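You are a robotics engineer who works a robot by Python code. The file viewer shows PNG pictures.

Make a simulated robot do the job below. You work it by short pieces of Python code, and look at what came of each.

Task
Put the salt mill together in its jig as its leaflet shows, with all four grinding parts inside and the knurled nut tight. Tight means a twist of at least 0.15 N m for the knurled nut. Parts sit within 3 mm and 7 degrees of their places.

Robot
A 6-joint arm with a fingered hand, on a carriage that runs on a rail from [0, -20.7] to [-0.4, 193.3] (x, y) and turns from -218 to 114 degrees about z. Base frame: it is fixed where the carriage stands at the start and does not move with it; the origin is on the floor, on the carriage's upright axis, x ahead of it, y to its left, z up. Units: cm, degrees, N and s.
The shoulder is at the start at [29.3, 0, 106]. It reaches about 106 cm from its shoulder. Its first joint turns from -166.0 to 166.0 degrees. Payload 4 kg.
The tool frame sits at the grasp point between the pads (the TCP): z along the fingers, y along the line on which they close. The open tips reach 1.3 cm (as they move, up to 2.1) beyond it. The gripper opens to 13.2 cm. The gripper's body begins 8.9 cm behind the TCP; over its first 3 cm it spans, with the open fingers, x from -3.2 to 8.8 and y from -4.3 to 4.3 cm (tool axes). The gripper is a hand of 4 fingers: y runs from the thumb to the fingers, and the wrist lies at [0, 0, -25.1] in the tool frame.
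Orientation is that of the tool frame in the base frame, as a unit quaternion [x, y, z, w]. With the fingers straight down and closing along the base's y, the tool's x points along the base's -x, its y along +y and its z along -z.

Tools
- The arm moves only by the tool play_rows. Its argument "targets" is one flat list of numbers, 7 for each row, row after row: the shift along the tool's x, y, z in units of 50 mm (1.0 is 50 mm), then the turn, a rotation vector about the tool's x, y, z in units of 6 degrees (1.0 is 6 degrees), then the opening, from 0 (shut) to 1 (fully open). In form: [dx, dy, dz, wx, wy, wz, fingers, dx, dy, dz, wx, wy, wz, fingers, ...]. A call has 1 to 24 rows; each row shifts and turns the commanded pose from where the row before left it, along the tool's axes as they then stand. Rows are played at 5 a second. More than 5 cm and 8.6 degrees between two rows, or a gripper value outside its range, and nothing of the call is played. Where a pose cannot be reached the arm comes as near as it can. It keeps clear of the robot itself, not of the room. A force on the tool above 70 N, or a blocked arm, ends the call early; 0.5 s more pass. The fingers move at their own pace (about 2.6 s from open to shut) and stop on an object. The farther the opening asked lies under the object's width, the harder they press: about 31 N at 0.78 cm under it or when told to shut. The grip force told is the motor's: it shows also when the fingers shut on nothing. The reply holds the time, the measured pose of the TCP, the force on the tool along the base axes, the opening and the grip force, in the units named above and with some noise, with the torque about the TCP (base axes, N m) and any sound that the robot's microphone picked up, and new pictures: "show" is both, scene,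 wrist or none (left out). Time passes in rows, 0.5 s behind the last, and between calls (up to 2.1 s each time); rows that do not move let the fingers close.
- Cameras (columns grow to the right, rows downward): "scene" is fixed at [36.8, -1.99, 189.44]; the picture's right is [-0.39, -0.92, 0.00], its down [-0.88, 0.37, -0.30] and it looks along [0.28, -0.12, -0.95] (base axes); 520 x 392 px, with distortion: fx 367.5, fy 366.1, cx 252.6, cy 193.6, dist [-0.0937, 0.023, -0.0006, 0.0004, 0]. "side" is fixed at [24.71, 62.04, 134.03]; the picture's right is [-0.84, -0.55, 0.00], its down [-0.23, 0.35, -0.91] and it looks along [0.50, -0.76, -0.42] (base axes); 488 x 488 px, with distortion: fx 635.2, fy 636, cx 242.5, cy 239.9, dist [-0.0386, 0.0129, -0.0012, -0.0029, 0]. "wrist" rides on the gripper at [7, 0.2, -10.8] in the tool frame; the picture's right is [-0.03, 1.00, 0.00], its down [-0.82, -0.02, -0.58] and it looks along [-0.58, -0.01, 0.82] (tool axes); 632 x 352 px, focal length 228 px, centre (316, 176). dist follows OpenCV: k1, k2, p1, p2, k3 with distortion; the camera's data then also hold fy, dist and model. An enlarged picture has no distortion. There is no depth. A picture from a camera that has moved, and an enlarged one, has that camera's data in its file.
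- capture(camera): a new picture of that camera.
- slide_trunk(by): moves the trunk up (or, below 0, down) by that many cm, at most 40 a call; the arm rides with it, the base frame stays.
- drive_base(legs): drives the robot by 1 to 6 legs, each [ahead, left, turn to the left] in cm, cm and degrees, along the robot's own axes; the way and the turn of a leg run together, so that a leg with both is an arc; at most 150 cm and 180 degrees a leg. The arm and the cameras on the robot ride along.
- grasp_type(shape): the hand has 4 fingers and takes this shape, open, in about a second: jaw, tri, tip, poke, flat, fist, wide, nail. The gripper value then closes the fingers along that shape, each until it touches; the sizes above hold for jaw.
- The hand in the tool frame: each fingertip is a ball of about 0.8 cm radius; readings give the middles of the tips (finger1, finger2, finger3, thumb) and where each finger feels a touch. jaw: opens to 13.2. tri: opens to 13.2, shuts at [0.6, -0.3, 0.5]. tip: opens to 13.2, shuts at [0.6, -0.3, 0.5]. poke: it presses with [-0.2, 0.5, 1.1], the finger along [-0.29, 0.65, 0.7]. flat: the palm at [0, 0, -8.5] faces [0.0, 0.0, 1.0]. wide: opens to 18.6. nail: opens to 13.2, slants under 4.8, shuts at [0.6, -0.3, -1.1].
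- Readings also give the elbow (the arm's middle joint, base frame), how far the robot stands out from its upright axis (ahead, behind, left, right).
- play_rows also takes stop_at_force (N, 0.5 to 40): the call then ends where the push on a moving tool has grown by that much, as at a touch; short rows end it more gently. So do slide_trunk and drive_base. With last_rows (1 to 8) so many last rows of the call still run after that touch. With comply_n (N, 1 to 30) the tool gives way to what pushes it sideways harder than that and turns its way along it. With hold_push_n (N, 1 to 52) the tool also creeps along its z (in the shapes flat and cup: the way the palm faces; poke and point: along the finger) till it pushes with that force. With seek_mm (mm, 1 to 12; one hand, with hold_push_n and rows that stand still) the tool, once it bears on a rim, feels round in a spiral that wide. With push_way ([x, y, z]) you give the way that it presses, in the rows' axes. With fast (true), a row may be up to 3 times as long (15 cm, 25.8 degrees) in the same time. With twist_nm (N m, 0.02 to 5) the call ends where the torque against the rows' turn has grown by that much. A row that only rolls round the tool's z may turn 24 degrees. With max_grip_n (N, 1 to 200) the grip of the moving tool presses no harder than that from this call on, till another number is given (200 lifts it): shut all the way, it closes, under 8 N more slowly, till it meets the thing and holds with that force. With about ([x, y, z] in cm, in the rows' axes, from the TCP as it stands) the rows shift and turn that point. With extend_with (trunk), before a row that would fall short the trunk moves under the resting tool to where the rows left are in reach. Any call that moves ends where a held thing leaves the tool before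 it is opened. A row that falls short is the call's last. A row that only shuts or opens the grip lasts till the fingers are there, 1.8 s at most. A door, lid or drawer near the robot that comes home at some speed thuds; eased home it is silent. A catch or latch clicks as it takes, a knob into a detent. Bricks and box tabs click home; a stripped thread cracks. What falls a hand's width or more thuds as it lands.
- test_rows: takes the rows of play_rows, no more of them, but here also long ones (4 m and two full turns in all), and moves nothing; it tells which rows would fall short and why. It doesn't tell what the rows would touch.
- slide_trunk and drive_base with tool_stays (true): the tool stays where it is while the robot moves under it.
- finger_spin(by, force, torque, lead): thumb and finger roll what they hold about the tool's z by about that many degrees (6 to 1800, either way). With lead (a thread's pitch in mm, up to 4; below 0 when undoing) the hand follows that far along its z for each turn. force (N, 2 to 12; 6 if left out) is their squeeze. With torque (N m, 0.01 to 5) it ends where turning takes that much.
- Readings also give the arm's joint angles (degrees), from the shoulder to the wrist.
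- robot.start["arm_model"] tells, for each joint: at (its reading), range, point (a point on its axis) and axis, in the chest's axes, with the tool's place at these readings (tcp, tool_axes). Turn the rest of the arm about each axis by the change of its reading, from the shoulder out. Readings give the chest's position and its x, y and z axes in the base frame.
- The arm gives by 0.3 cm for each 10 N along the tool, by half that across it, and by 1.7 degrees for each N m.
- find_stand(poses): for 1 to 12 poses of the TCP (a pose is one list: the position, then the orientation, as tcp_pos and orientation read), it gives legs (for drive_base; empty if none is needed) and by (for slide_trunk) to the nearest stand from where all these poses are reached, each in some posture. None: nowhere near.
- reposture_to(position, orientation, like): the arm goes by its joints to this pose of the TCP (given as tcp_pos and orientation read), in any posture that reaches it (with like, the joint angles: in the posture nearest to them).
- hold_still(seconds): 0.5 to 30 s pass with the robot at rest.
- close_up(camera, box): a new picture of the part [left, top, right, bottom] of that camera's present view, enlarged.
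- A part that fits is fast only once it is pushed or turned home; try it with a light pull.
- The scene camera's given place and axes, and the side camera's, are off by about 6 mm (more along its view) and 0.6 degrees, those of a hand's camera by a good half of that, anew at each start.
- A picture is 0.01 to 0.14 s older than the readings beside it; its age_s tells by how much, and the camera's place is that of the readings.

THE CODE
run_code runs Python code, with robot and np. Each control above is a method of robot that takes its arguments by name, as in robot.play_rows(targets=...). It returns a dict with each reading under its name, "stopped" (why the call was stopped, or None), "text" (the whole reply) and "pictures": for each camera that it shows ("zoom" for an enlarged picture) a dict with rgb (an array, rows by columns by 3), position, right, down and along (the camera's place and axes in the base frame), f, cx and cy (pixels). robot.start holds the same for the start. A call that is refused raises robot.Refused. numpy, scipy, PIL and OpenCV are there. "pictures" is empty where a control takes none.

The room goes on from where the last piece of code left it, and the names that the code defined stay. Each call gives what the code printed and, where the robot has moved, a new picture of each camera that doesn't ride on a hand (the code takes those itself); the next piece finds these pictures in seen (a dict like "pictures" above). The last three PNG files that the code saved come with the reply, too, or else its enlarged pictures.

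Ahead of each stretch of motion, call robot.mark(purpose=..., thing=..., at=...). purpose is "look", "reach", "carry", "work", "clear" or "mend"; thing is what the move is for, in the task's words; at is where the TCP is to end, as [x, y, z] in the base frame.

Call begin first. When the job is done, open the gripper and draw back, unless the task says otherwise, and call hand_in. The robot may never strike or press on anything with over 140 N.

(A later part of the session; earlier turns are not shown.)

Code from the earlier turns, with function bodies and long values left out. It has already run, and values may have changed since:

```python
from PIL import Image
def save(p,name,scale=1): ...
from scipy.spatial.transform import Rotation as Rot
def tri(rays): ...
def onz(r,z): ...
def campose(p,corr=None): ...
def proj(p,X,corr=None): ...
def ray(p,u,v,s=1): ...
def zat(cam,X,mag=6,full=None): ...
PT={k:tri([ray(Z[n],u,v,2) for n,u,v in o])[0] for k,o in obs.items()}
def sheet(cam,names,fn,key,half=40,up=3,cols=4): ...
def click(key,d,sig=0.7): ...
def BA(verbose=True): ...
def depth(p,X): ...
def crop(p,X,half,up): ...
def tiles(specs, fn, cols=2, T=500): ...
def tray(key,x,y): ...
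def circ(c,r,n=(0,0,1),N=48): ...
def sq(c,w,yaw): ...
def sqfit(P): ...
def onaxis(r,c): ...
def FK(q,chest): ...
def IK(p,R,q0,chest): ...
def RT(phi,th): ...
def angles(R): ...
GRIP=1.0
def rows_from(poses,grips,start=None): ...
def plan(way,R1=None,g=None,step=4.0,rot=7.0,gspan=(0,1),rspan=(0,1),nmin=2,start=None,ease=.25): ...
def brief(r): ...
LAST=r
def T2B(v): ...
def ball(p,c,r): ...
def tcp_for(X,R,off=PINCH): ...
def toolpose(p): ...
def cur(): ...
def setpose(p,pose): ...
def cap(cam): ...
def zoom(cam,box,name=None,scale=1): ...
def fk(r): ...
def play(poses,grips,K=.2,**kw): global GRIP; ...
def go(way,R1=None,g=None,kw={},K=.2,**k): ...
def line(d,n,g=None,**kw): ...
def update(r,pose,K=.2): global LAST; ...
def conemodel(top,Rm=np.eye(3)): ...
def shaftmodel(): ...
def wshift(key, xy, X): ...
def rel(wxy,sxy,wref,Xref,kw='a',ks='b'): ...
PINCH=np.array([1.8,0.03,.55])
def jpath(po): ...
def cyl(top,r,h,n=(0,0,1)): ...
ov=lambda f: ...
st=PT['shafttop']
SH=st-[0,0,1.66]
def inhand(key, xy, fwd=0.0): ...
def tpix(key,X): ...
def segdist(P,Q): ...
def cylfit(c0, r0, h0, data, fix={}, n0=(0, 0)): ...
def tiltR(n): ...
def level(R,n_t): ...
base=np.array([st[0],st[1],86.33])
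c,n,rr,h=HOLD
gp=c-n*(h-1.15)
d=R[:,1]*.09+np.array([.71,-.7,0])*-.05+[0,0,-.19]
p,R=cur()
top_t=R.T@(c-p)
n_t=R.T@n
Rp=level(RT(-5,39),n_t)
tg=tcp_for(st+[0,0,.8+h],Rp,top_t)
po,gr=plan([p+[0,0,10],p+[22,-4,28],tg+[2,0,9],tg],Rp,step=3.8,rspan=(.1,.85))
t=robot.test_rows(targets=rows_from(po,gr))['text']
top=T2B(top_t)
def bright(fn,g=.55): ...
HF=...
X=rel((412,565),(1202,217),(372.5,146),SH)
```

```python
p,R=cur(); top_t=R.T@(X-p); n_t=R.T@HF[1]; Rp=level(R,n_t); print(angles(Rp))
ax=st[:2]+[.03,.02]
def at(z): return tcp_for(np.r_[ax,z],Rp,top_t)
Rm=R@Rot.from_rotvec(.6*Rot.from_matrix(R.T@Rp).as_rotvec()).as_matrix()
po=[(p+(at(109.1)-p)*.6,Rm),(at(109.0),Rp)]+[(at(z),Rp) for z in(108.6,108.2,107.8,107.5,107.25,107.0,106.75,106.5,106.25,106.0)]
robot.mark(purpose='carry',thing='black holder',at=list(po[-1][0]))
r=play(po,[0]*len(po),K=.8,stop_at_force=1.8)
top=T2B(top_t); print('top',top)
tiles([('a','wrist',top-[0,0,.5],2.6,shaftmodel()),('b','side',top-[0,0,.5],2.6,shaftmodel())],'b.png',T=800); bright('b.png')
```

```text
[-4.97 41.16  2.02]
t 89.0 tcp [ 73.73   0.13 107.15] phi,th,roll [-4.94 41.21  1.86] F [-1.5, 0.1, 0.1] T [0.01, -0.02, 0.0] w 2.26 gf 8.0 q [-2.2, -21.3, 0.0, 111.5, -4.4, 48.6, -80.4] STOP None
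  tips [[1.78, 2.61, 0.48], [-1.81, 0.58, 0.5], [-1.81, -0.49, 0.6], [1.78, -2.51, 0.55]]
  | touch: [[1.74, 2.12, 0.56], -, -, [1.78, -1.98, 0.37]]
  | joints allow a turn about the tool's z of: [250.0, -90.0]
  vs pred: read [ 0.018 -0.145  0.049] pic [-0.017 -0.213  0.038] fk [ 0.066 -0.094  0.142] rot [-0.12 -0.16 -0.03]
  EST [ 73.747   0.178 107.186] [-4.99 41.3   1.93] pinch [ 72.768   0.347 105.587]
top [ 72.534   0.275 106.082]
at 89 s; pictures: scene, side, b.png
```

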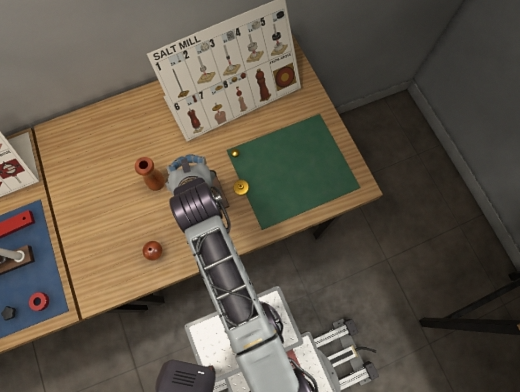

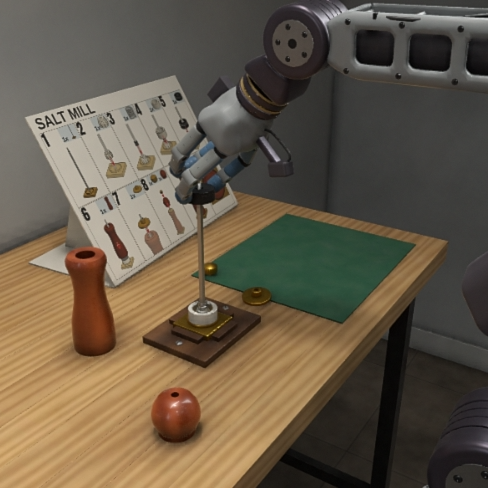

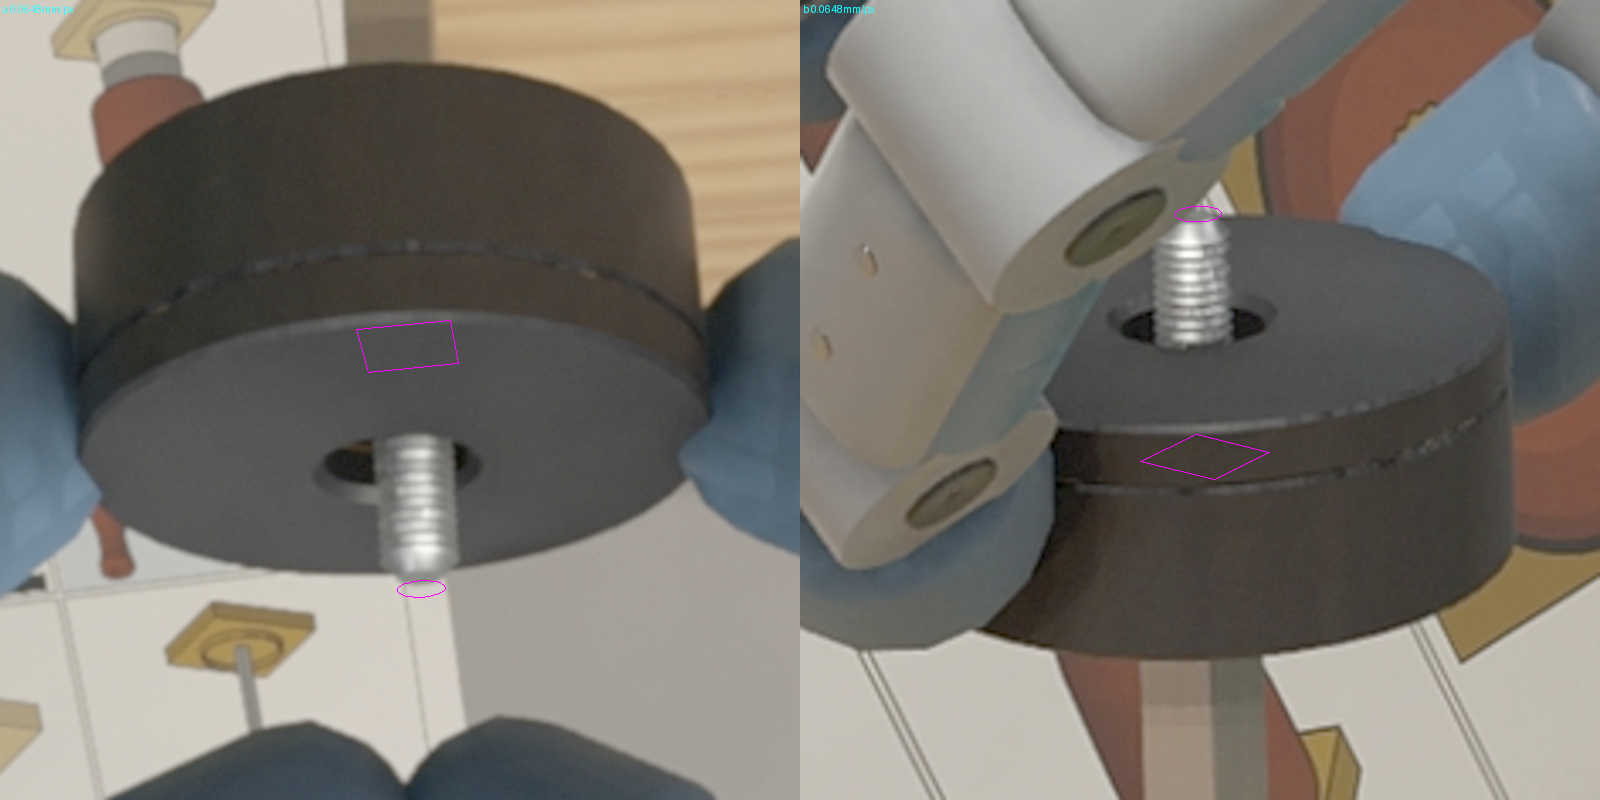

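```python
p,R=cur(); d=np.array([-.105,.125,0])
zs=[-.05,-.2,-.35,-.5,-.65,-.8,-1.0,-1.3,-1.8]+list(np.linspace(-2.8,-14.8,12))+[-15.4,-15.7]
po=[(p+d*(.8 if i==0 else 1)+[0,-.03*z/-15.7,z],R) for i,z in enumerate(zs)]
robot.mark(purpose='carry',thing='black holder',at=list(po[-1][0]))
r=play(po,[0]*len(po),K=.8,stop_at_force=3.0)
top=T2B(top_t); print('top',top)
tiles([('a','wrist',top-[0,0,1.5],3.2),('b','side',top-[0,0,1.5],3.2)],'b.png',T=800); bright('b.png',.7)
```

```text
t 96.8 tcp [73.62  0.2  91.5 ] phi,th,roll [-4.79 41.22  1.92] F [0.7, 1.2, -0.1] T [0.01, -0.01, -0.01] w 2.22 gf 8.2 q [-2.1, -18.9, 0.0, 134.1, -8.0, 23.9, -76.0] STOP None
  tips [[1.78, 2.61, 0.48], [-1.81, 0.58, 0.5], [-1.81, -0.49, 0.6], [1.78, -2.51, 0.55]]
  | touch: [[1.74, 2.15, 0.61], -, -, [1.83, -2.04, 0.38]]
  | joints allow a turn about the tool's z of: [250.0, -90.0]
  vs pred: read [-0.022 -0.073  0.014] pic [-0.176 -0.062 -0.136] fk [-0.084 -0.135 -0.099] rot [ 0.03  0.08 -0.  ]
  EST [73.578  0.184 91.426] [-4.99 41.23  1.96] pinch [72.597  0.355 89.828]
top [72.364  0.282 90.323]
at 97 s; pictures: scene, side, b.png
```

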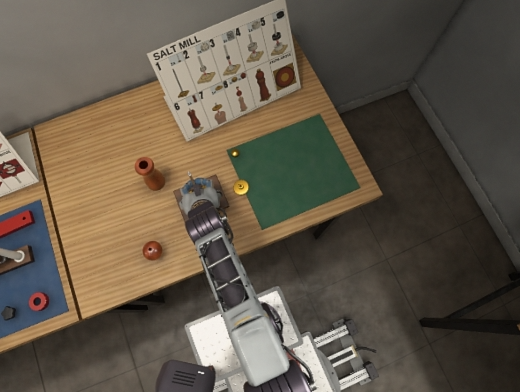

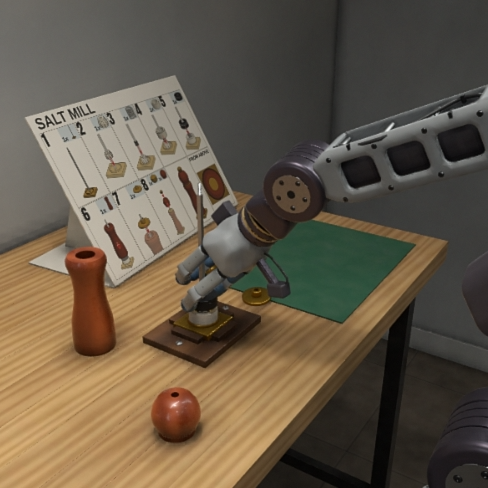

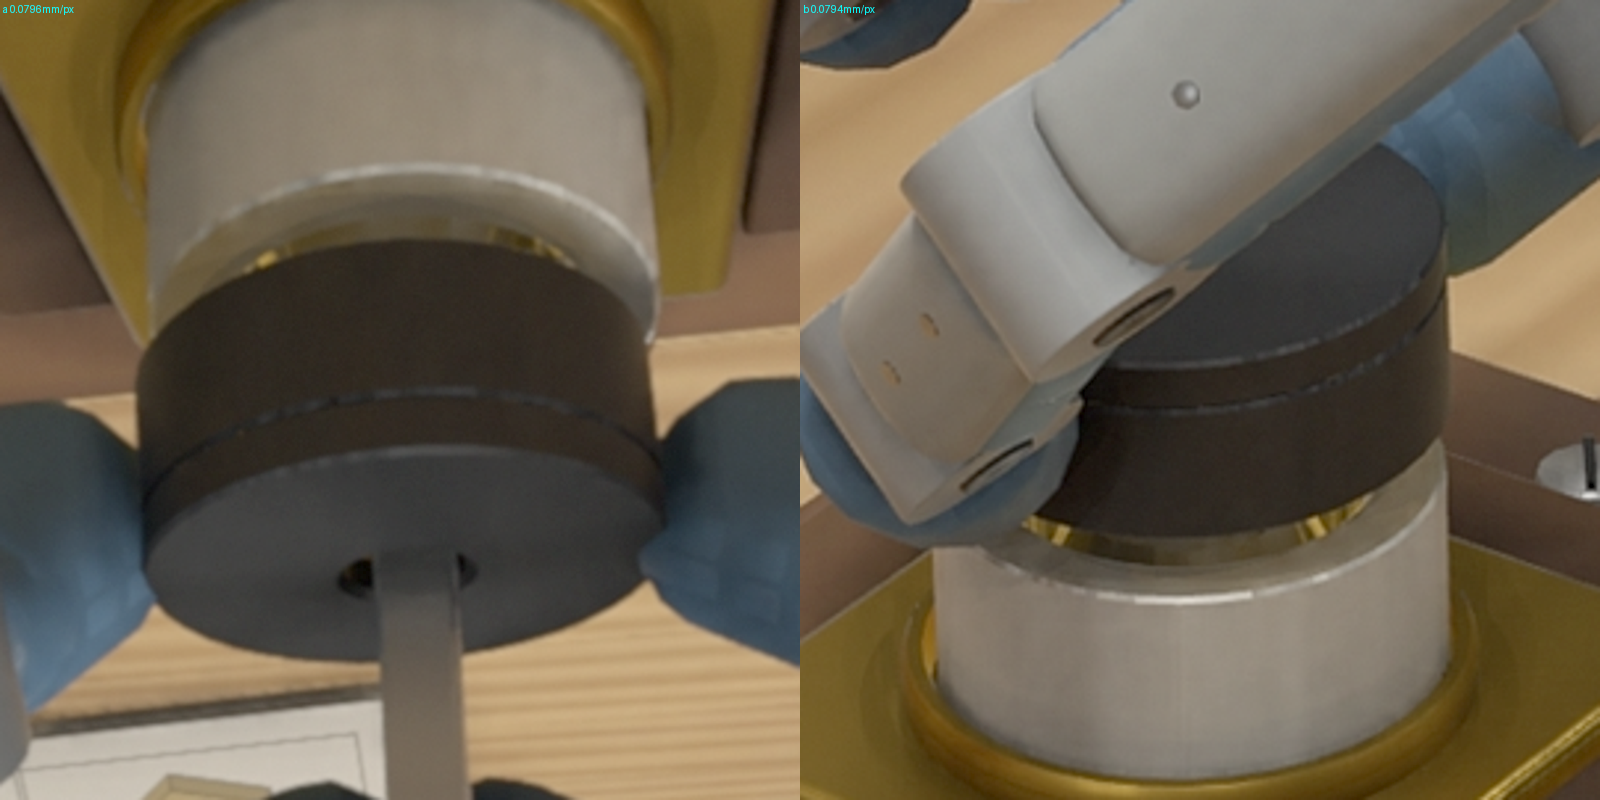

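```python
p,R=cur(); d=np.array([.02,.08,0])
po=[(p+d+[0,0,-.1*i],R) for i in range(1,9)]
robot.mark(purpose='carry',thing='black holder',at=list(p+d+[0,0,-.57]))
r=play(po,[0]*len(po),K=.8,stop_at_force=2.5)
top=T2B(top_t); print('top',top)
tiles([('a','wrist',top-[0,0,1.5],3.2),('b','side',top-[0,0,1.5],3.2)],'a.png',T=600); bright('a.png',.7)
bd=PT['body']; print(bd)
tiles([('bd','side',bd-[0,0,7],8.5,[[bd,bd-[0,0,14]]]+[[bd-[0,0,z]] for z in range(0,15)])],'b.png',cols=1,T=1000)
```

```text
t 98.9 tcp [73.53  0.3  90.88] phi,th,roll [-5.04 41.21  1.9 ] F [0.2, -0.7, 1.6] T [0.01, -0.02, 0.01] w 2.23 gf 7.8 q [-2.4, -18.7, 0.0, 134.7, -8.7, 23.1, -75.2] STOP stopped in row 8: the force on the tool changed by as much as was asked; the commanded pose now lies on the row's line, as far along as the tool got
  tips [[1.78, 2.61, 0.48], [-1.81, 0.58, 0.5], [-1.81, -0.49, 0.6], [1.78, -2.51, 0.55]]
  | touch: [[1.79, 2.0, 0.5], -, -, [1.81, -2.02, 0.36]]
  | joints allow a turn about the tool's z of: [250.0, -90.0]
  | stopped in row 8: the force on the tool changed by as much as was asked; the commanded pose now lies on the row's line, as far along as the tool got
  vs pred: read [ 0.008  0.021 -0.033] pic [-0.084 -0.017 -0.047] fk [ 0.014 -0.005  0.023] rot [0. 0. 0.]
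  EST [73.522  0.279 90.913] [-4.99 41.25  1.92] pinch [72.541  0.448 89.316]
top [72.308  0.376 89.81 ]
[83.13  11.331 98.085]
at 99 s; pictures: scene, side, a.png, b.png
```

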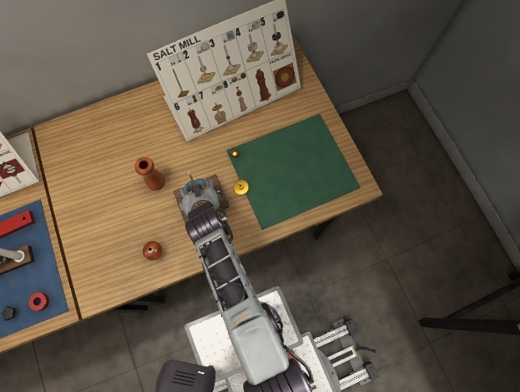

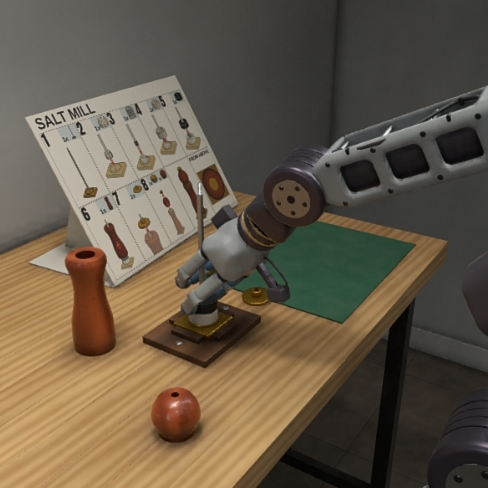

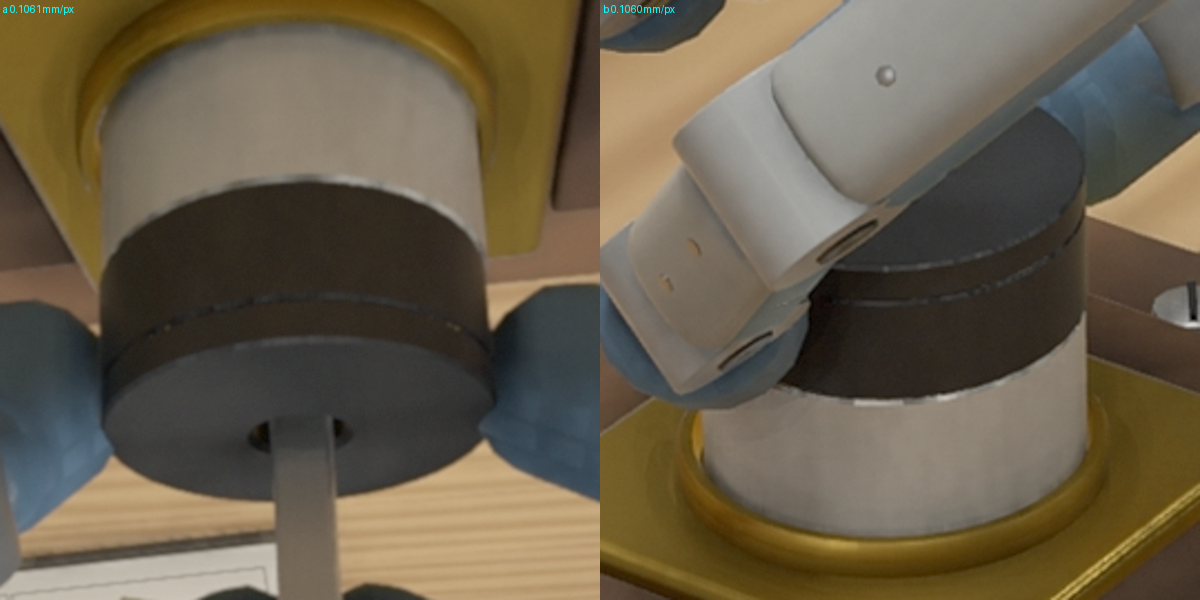

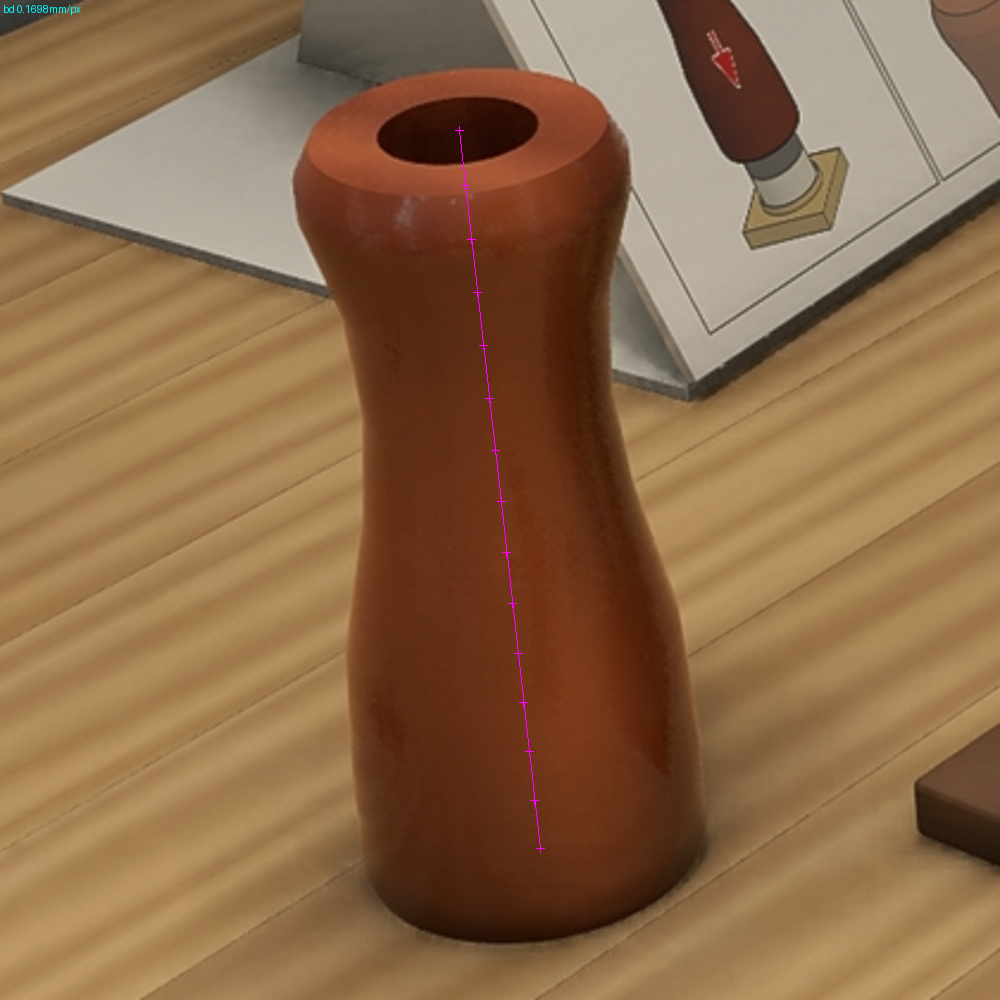

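```python
p,R=cur()
robot.mark(purpose='clear',thing='black holder',at=list(p+[-6,0,2]))
r=play([(p+[0,0,.03],R)],[.41],K=.3)
p,R=cur(); Rb=RT(0,0); tg=bd+[0,0,-.7]
po,gr=plan([p+[-15,1,3],p+[-12,8,8],p+[-8,16,20],tg+[0,1,14],tg+[0,0,6],tg],Rb,g=.53,step=3.6,rspan=(.12,.8),gspan=(.2,.7))
print(np.array([a for a,b in po]).round(1).tolist()); print([int(angles(b)[1]) for a,b in po]); print(jpath(po))
print(robot.test_rows(targets=rows_from(po,gr))['text'])
```

```text
t 100.6 tcp [73.68  0.22 90.86] phi,th,roll [-5.04 41.21  1.9 ] F [0.0, -0.3, 0.7] T [-0.01, -0.02, 0.01] w 5.81 gf 0.0 q [-2.3, -18.6, 0.0, 134.6, -8.7, 23.0, -75.2] STOP None
  tips [[1.84, 3.87, 0.46], [-1.8, 3.46, 0.63], [-1.79, -3.62, 0.54], [1.74, -3.8, 0.47]]
  | joints allow a turn about the tool's z of: [250.0, -90.0]
  vs pred: read [ 0.158 -0.059 -0.083] pic [ 0.061 -0.087 -0.085] fk [ 0.119 -0.069  0.038] rot [-0.   -0.05 -0.05]
  EST [73.558  0.258 90.941] [-5.   41.26  1.92] pinch [72.578  0.428 89.343]
[[72.8, 0.3, 91.1], [71.1, 0.5, 91.5], [68.7, 1.0, 92.3], [65.9, 2.2, 93.8], [64.2, 4.2, 96.2], [64.1, 6.5, 98.9], [65.4, 8.5, 101.5], [67.6, 10.2, 103.8], [70.4, 11.4, 105.5], [73.7, 12.1, 106.6], [77.3, 12.3, 106.6], [80.5, 12.1, 105.1], [82.5, 11.6, 102.4], [83.0, 11.4, 99.9], [83.1, 11.3, 98.2], [83.1, 11.3, 97.4]]
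code15:7: RuntimeWarning: invalid value encountered in arccos
  z=R[:,2];y=R[:,1]; return np.degrees([np.arctan2(-y[0],y[1]),np.arccos(-z[2]),np.arcsin(y[2])]).round(2)
Traceback (most recent call last):
  File "code54", line 7, in <module>
    print(np.array([a for a,b in po]).round(1).tolist()); print([int(angles(b)[1]) for a,b in po]); print(jpath(po))
                                                                 ~~~^^^^^^^^^^^^^^
ValueError: cannot convert float NaN to integer
at 101 s; pictures: scene, side
```

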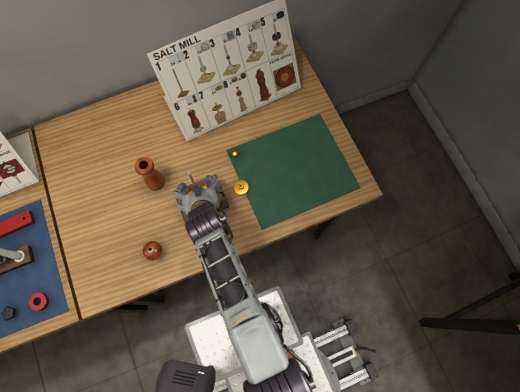

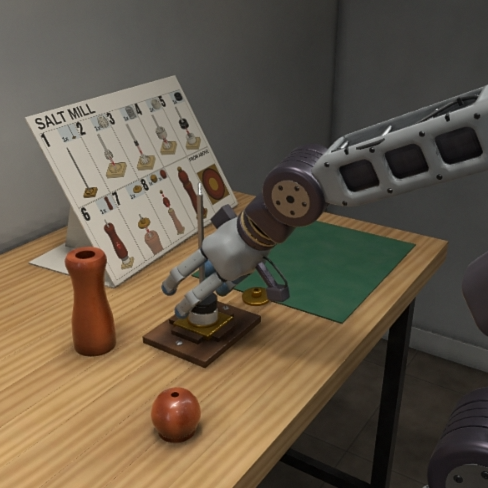

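```python
def angles(R):
    z=R[:,2];y=R[:,1]; phi=np.arctan2(-y[0],y[1]); f=np.array([np.cos(phi),np.sin(phi),0])
    return np.degrees([phi,np.arctan2(z@f,-z[2]),np.arcsin(y[2])]).round(2)
def handspheres(g):
    yt=g*13.2/2+.8; S=[]
    for sx in(1.8,-1.8):
        for sy in(1,-1):
            a=np.array([sx,sy*yt,.5]);b=np.array([sx,sy*(yt*.75+3.0),-2.6]);c_=np.array([sx,sy*3.4,-8.])
            for t in(0,.33,.66): S+=[(a+(b-a)*t,1.15),(b+(c_-b)*t,1.2)]
    S+=[((0,1.3,-11),3.5),((0,-1.3,-11),3.5),((-5.2,0,-13.5),1.8),((7.3,0,-10.8),2),((0,0,-17),4.2),((0,0,-25),7)]
    return np.array([s[0] for s in S],float),np.array([s[1] for s in S])
def clearance(po,gr,obst):
    out=[]; P=[cur()]+list(po); G=[GRIP]+list(gr)
    for i in range(1,len(P)):
        m=99
        for t in(.33,.66,1):
            a=P[i-1][0]*(1-t)+P[i][0]*t; Rm=P[i-1][1]@Rot.from_rotvec(t*Rot.from_matrix(P[i-1][1].T@P[i][1]).as_rotvec()).as_matrix()
            C,r_=handspheres(G[i]); C=a+C@Rm.T
            for (x,y,zt,ro) in obst:
                dr=np.maximum(0,np.hypot(C[:,0]-x,C[:,1]-y)-ro); dz=np.maximum(0,C[:,2]-zt); m=min(m,(np.hypot(dr,dz)-r_).min())
        out.append(round(float(m),1))
    return out
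SHAFT=(st[0],st[1],106.9,.42)
print(clearance(po,gr,[SHAFT])); print(clearance(po,gr,[(bd[0],bd[1],98.1,2.73)]))
print([int(angles(b)[1]) for a,b in po]); print(jpath(po))
print(robot.test_rows(targets=rows_from(po,gr))['text'])
```

```text
[1.9, 1.9, 1.9, 2.6, 4.2, 5.2, 5.3, 4.0, 3.5, 3.8, 4.4, 5.5, 7.1, 8.1, 8.4, 8.4]
[7.1, 7.9, 9.2, 11.0, 12.7, 13.2, 12.3, 11.3, 10.3, 8.9, 7.3, 5.5, 2.9, 1.1, 0.7, 0.8]
[41, 41, 41, 37, 32, 27, 22, 18, 13, 8, 3, 0, 0, 0, 0, 0]
[[-3, -20, 135, -9, 24, -75], [-3, -23, 137, -9, 25, -74], [-5, -27, 138, -11, 28, -72], [-8, -30, 135, -11, 38, -70], [-14, -30, 130, -11, 49, -67], [-18, -27, 123, -11, 58, -65], [-20, -22, 114, -9, 66, -65], [-20, -15, 105, -7, 74, -67], [-19, -8, 95, -5, 81, -69], [-17, -1, 85, -3, 87, -71], [-16, 7, 76, -1, 94, -74], [-14, 14, 69, 0, 97, -76], [-13, 16, 71, 0, 94, -77], [-12, 16, 74, 0, 90, -78], [-12, 16, 77, 0, 87, -78], [-12, 16, 78, 0, 86, -78]]
every row is in reach
fingertips at the last pose, as now bent (base frame): [[81.3, 15.3, 96.8], [84.9, 14.9, 96.7], [85.0, 7.9, 96.7], [81.4, 7.6, 96.8]]
at 101 s; pictures: scene, side
```

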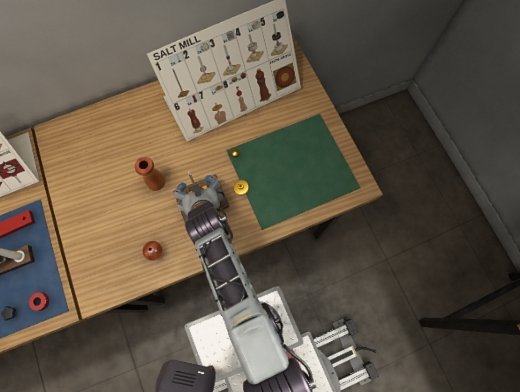

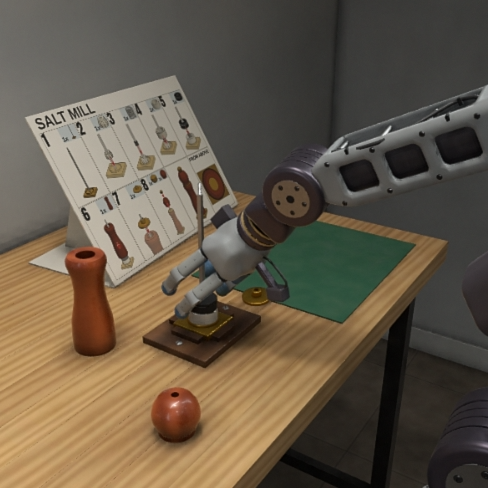

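```python
robot.mark(purpose='reach',thing='wooden body',at=list(tg))
r=play(po,gr,K=.8)
fw=cap('wrist'); fs=cap('side'); tips=[T2B(t) for t in LAST['fingertips']]
def bodym(top,n=np.array([0,0,1.])): return [circ(top,1.3,n),circ(top-.9*n,2.72,n),circ(top-14.05*n,2.9,n)]
ov4=lambda f:[ball(f,t,.8) for t in tips]
tiles([('a','wrist',bd-[0,0,1],5.5,ov4(fw)+bodym(bd)),('b','side',bd-[0,0,1],6,ov4(fs)+bodym(bd))],'b.png',T=800)
tiles([('c','side',base+[0,0,1.5],3.5),('d','scene',base+[0,0,1.5],3.5)],'a.png',T=600)
```

```text
t 104.3 tcp [83.   11.47 97.43] phi,th,roll [0.34 0.   0.11] F [-0.5, 0.1, 0.3] T [0.01, -0.03, 0.01] w 6.93 gf 0.0 q [-12.5, 15.6, 0.0, 78.3, 0.1, 86.1, -77.9] STOP None
  tips [[1.74, 4.34, 0.51], [-1.82, 4.29, 0.57], [-1.81, -4.19, 0.51], [1.78, -4.31, 0.51]]
  | joints allow a turn about the tool's z of: [250.0, -90.0]
  vs pred: read [-0.13   0.139  0.045] pic [-0.15   0.081 -0.106] fk [-0.104  0.187 -0.05 ] rot [0.09 0.01 0.35]
  EST [83.037 11.46  97.359] [ 0.28 -0.01  0.07] pinch [81.237 11.482 96.809]
at 104 s; pictures: scene, side, b.png, a.png
```

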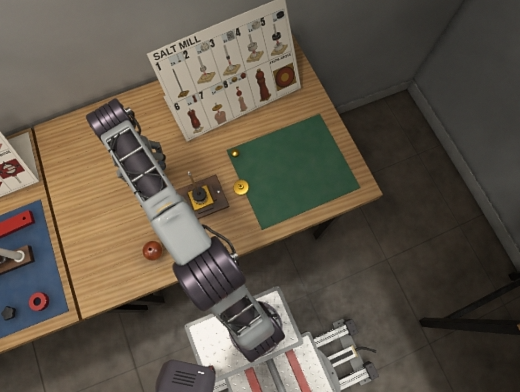

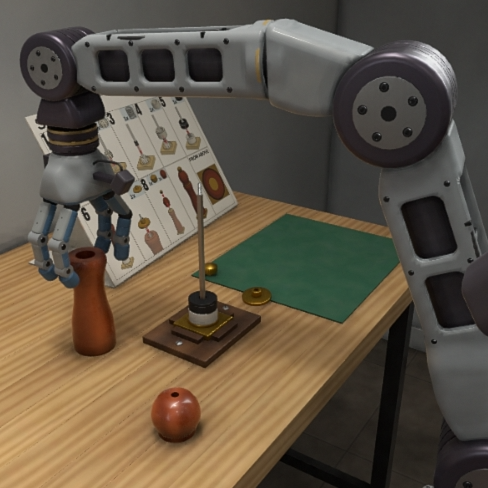

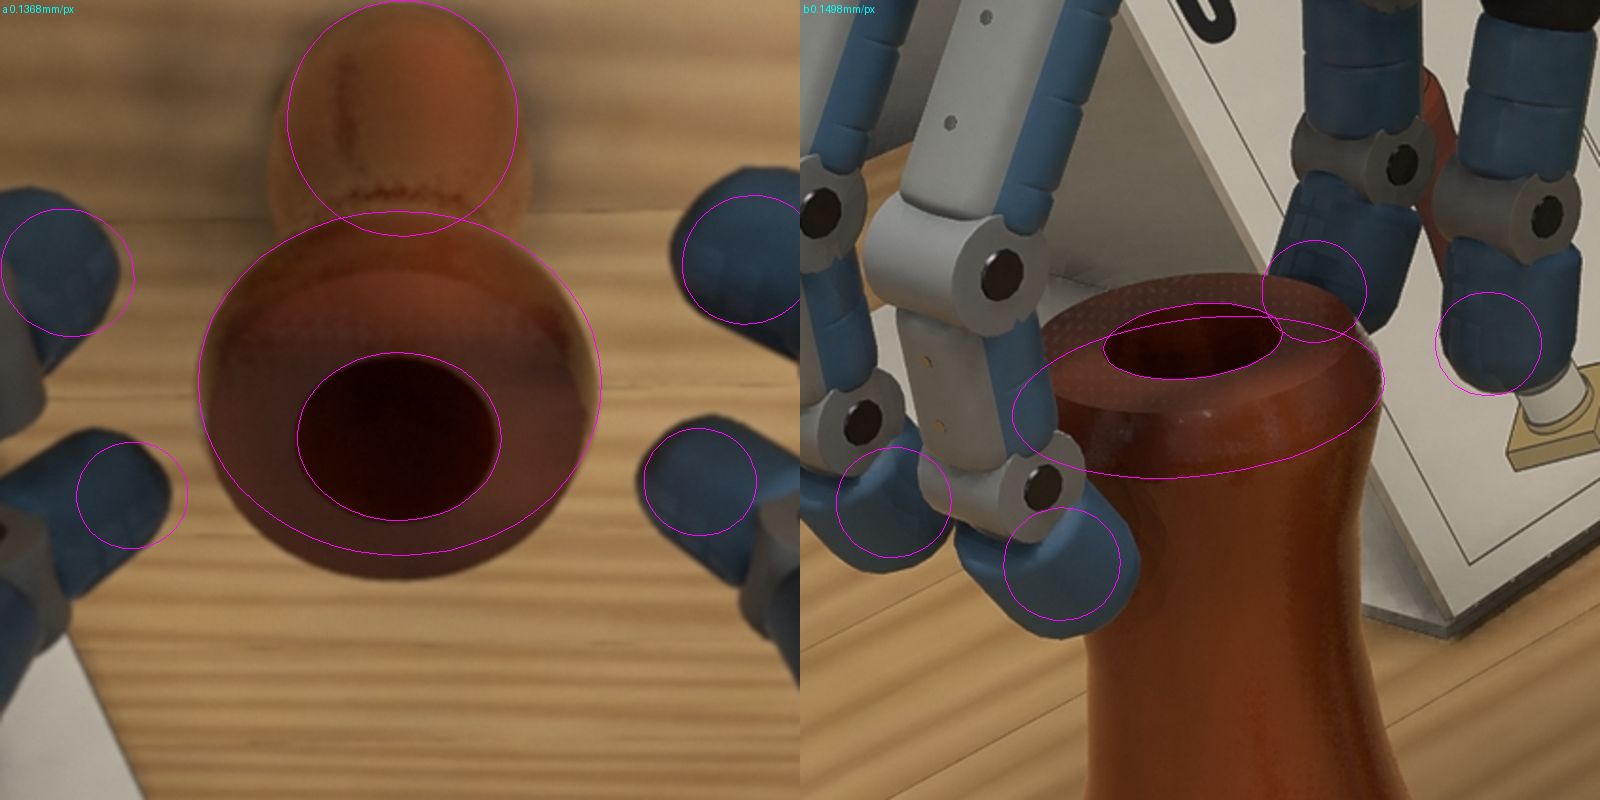

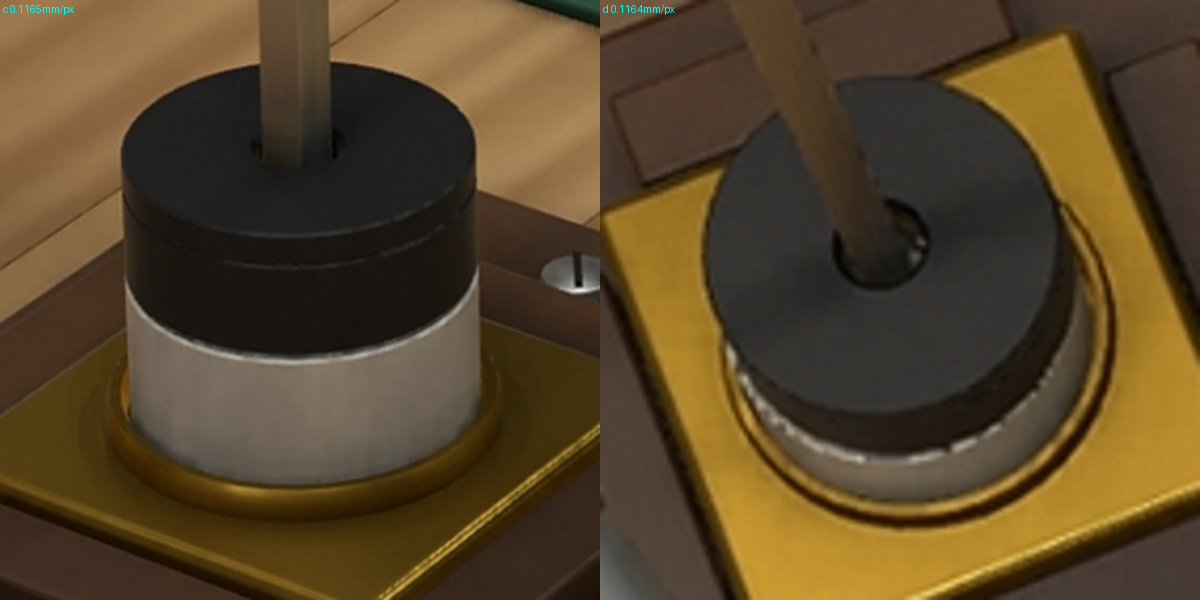

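```python
p,R=cur(); d=np.array([.07,0,0])
robot.mark(purpose='reach',thing='wooden body',at=list(p+d))
r=play([(p+d,R)]*7,[.45]+[0]*6,K=.6,max_grip_n=14)
tiles([('a','wrist',bd-[0,0,3],5.5,bodym(bd)),('b','side',bd-[0,0,7],9,bodym(bd))],'b.png',T=800)
```

```text
t 107.4 tcp [83.11 11.49 97.3 ] phi,th,roll [0.34 0.   0.11] F [0.6, 0.4, 0.0] T [-0.01, 0.0, -0.01] w 3.61 gf 9.8 q [-12.4, 15.7, 0.0, 78.2, 0.1, 86.0, -77.9] STOP None
  tips [[1.76, 2.43, 0.51], [-1.87, 2.5, 0.49], [-1.78, -2.66, 0.54], [1.89, -2.51, 0.56]]
  | mean force: [0.08, -0.04, -0.27]
  | touch: [[1.46, 1.99, 0.4], [-1.63, 2.05, 0.44], [-1.51, -2.19, 0.4], [1.61, -2.03, 0.45]]
  | joints allow a turn about the tool's z of: [250.0, -90.0]
  vs pred: read [ 0.003  0.03  -0.059] pic [-0.019  0.001 -0.15 ] fk [ 0.05  -0.009 -0.05 ] rot [ 0.03 -0.06  0.02]
  EST [83.125 11.462 97.32 ] [0.29 0.02 0.09] pinch [81.325 11.483 96.769]
at 107 s; pictures: scene, side, b.png
```

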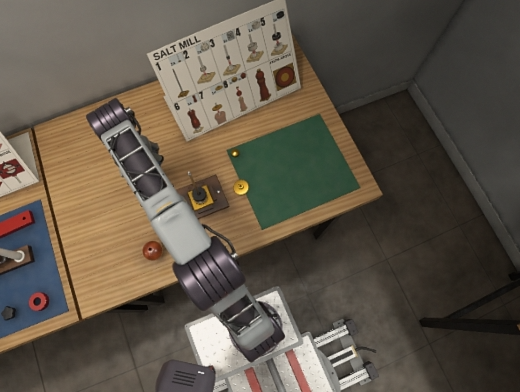

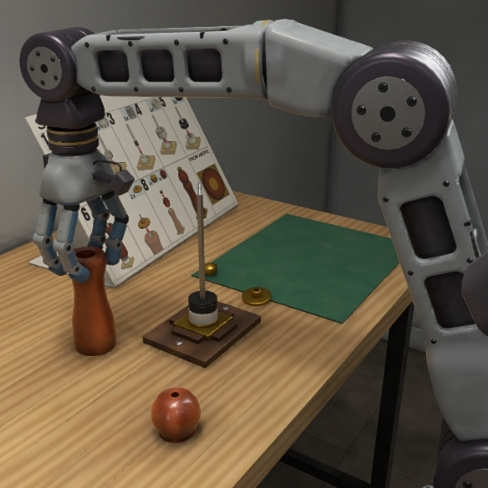

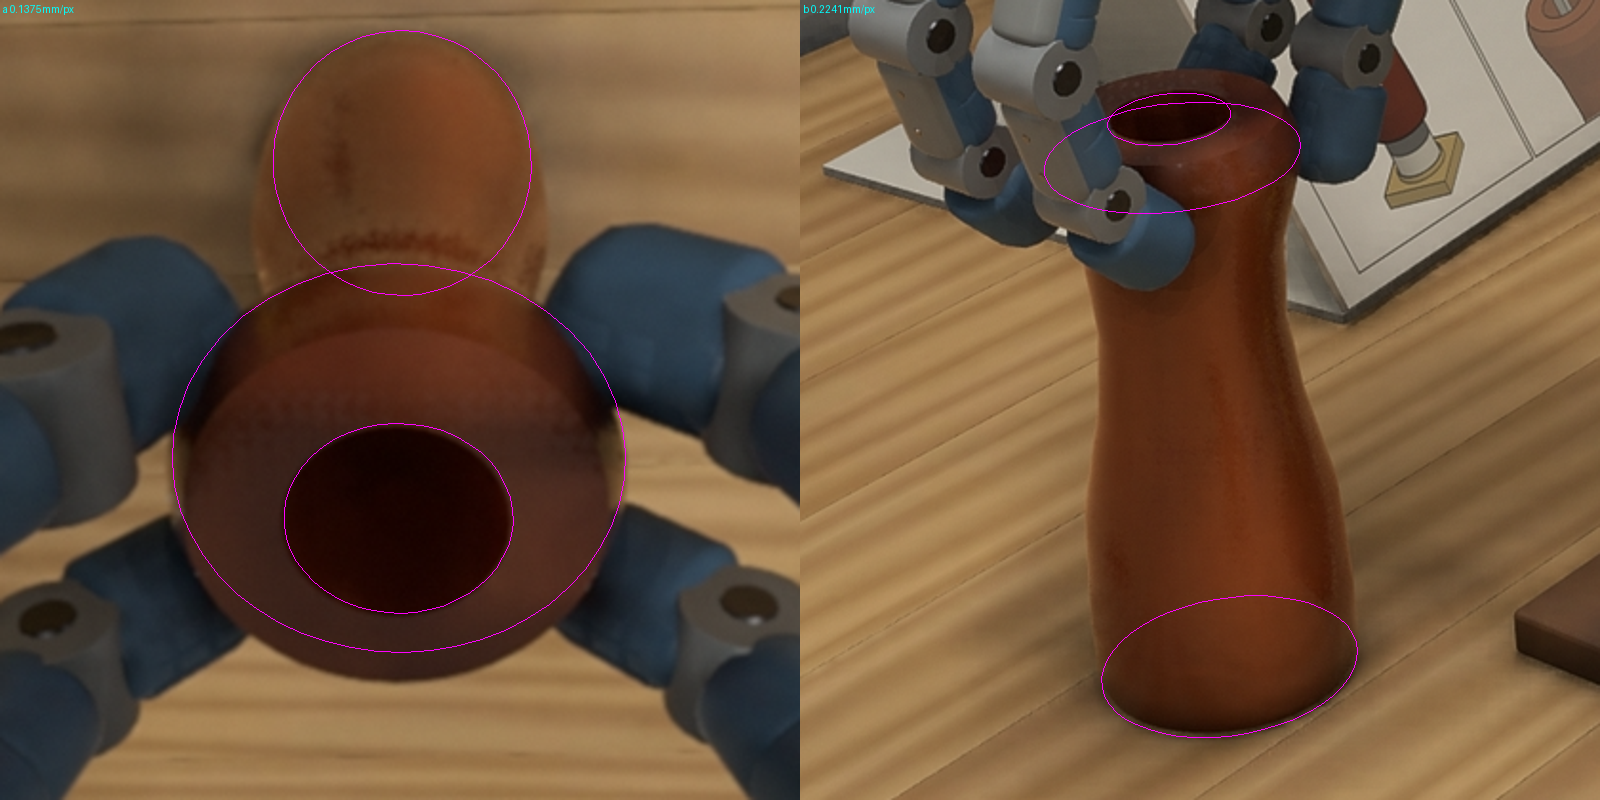

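```python
p,R=cur(); top_t=R.T@(bd-p); n_t=R.T@[0,0,1.]
Rp=level(RT(0,0),n_t); tg=tcp_for(st+[0,0,14.05+.9],Rp,top_t)
robot.mark(purpose='carry',thing='wooden body',at=list(tg))
r=robot.slide_trunk(by=24.6); brief(r); update(r,None); print(r['chest position'])
p,R=cur(); assert not r['stopped'] and p[2]>121.3
r=go([p*.3+tg*.7+[0,0,.8],tg],Rp,step=3.0,K=.8)
top=T2B(top_t); print(top)
tiles([('a','wrist',top-[0,0,7],8,bodym(top,cur()[1]@n_t)+shaftmodel()),('b','side',top-[0,0,8],9.5,bodym(top,cur()[1]@n_t)+shaftmodel())],'b.png',T=800)
```

```text
t 111.0 tcp [ 83.16  11.33 121.83] phi,th,roll [0.34 0.   0.11] F [-0.1, -0.1, -1.3] T [0.02, -0.02, 0.0] w 3.6 gf 13.7 q [-11.9, 18.5, 0.0, 73.9, 0.1, 87.5, -78.4] STOP None
  tips [[1.81, 2.5, 0.37], [-1.77, 2.4, 0.5], [-1.85, -2.46, 0.49], [1.91, -2.42, 0.37]]
  | touch: [[1.5, 2.01, 0.4], [-1.6, 1.97, 0.42], [-1.43, -2.08, 0.39], [1.64, -1.95, 0.4]]
  vs pred: read [-0.009 -0.1   -0.02 ] pic [-0.07  -0.07  -0.011] fk [0.018 0.054 0.01 ] rot [0. 0. 0.]
  EST [ 83.169  11.43  121.85 ] [0.29 0.05 0.1 ] pinch [ 81.369  11.452 121.299]
[29.36, 0.09, 105.64]
t 112.9 tcp [ 72.51   0.48 121.02] phi,th,roll [-0.23  0.12 -0.23] F [-0.8, 0.1, -1.3] T [0.02, 0.0, -0.02] w 3.56 gf 13.8 q [-0.8, 1.8, 0.0, 96.8, -0.2, 81.4, -89.0] STOP None
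  tips [[1.81, 2.5, 0.37], [-1.77, 2.4, 0.5], [-1.85, -2.46, 0.49], [1.91, -2.42, 0.37]]
  | touch: [[1.48, 1.95, 0.37], [-1.62, 2.04, 0.43], [-1.51, -2.1, 0.4], [1.57, -2.05, 0.44]]
  | joints allow a turn about the tool's z of: [260.0, -80.0]
  vs pred: read [ 0.048 -0.004 -0.062] pic [-0.097 -0.091  0.144] fk [-0.006  0.125  0.007] rot [-0.31 -0.01 -0.2 ]
  EST [ 72.46    0.537 121.087] [-0.16  0.03 -0.16] pinch [ 70.66    0.57  120.536]
[ 72.463   0.409 121.853]
at 113 s; pictures: scene, side, b.png
```

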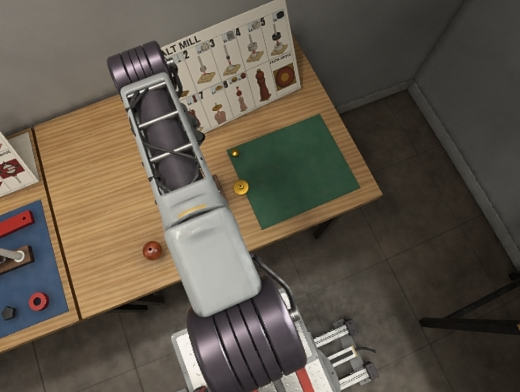

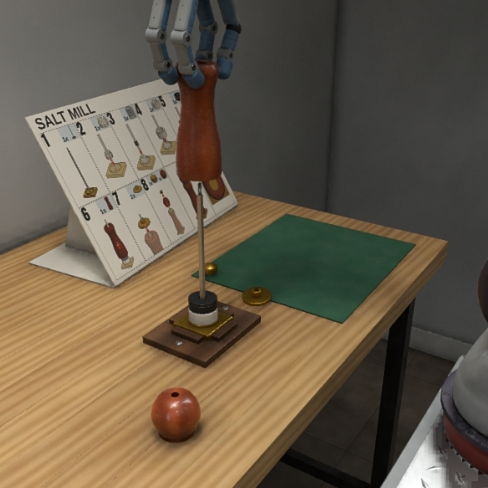

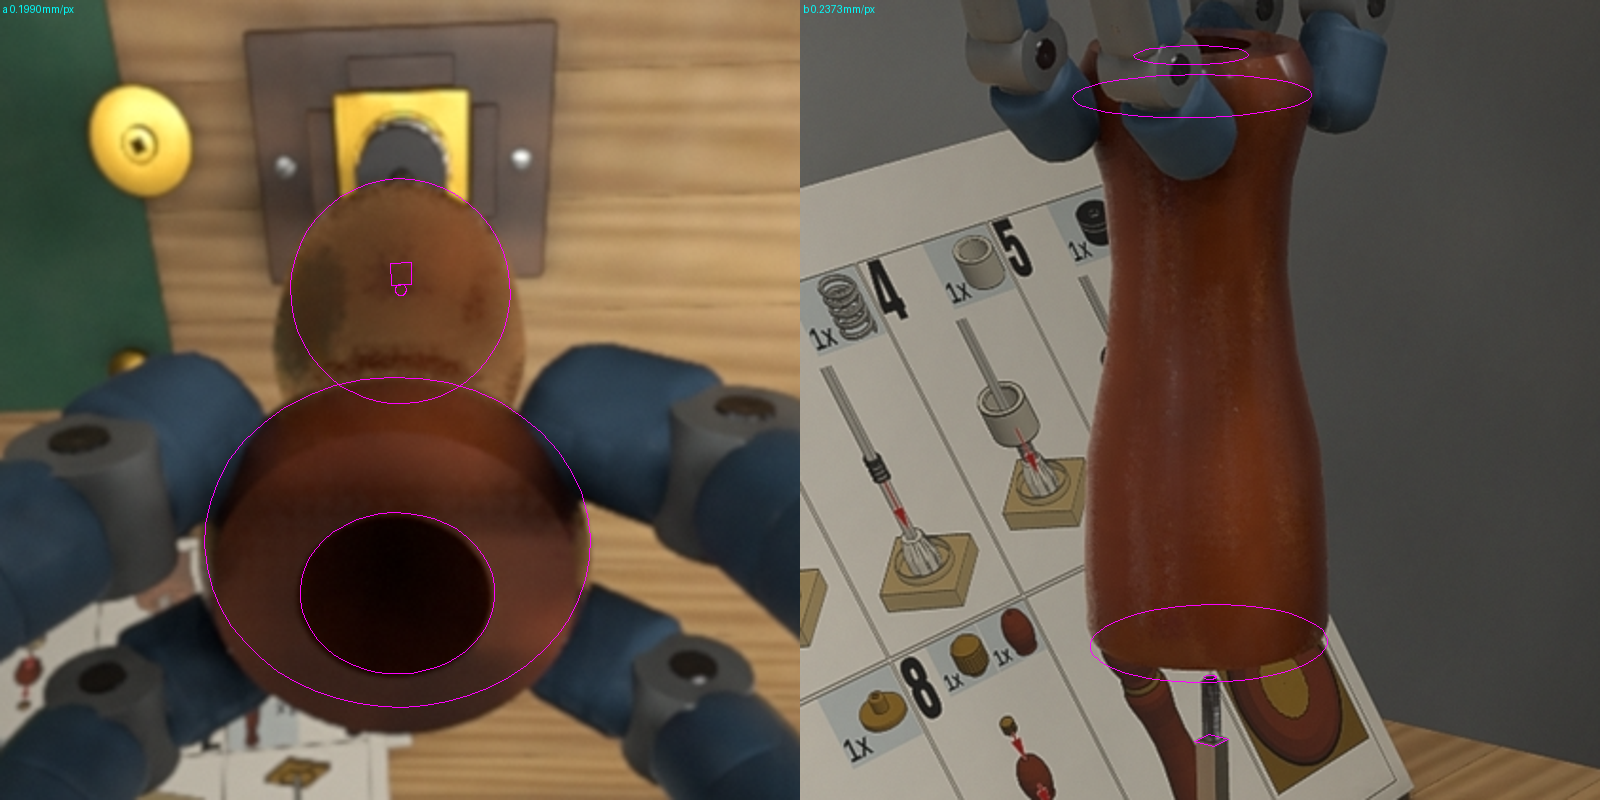

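```python
p,R=cur(); tg=p+[0,-.03,-17.5]
robot.mark(purpose='carry',thing='wooden body',at=list(tg))
r=go([tg],Rp,step=1.5,K=.8,kw=dict(stop_at_force=3.0))
top=T2B(top_t); print(top); nb=cur()[1]@n_t
ovb=[circ(top-14.05*nb,2.8,nb),circ(base+[0,0,.31],2.3),circ(base+[0,0,1.9],2.05)]
tiles([('a','wrist',top-[0,0,14],4,ovb),('b','side',top-[0,0,15],4.5,ovb),('c','wrist',top,3.5,bodym(top,nb)[:1]+shaftmodel()),('d','side',top+[0,0,0],4.5,bodym(top,nb)[:1]+shaftmodel())],'b.png',T=600)
```

```text
t 120.5 tcp [ 72.53   0.32 103.59] phi,th,roll [-0.23  0.11  0.23] F [0.5, -0.2, -1.2] T [0.0, 0.03, 0.01] w 3.57 gf 14.2 q [-0.4, 8.1, 0.0, 116.9, 0.3, 54.9, -89.6] STOP None
  tips [[1.81, 2.5, 0.37], [-1.77, 2.4, 0.5], [-1.85, -2.46, 0.49], [1.91, -2.42, 0.37]]
  | touch: [[1.53, 1.99, 0.38], [-1.55, 1.94, 0.38], [-1.53, -2.09, 0.35], [1.6, -1.97, 0.4]]
  | joints allow a turn about the tool's z of: [260.0, -80.0]
  vs pred: read [ 0.07  -0.187  0.003] pic [-0.046 -0.129 -0.022] fk [-0.032 -0.004  0.05 ] rot [ 0.13 -0.08 -0.19]
  EST [ 72.453   0.454 103.61 ] [-0.15  0.09  0.2 ] pinch [ 70.654   0.491 103.058]
[ 72.456   0.322 104.376]
at 121 s; pictures: scene, side, b.png
```

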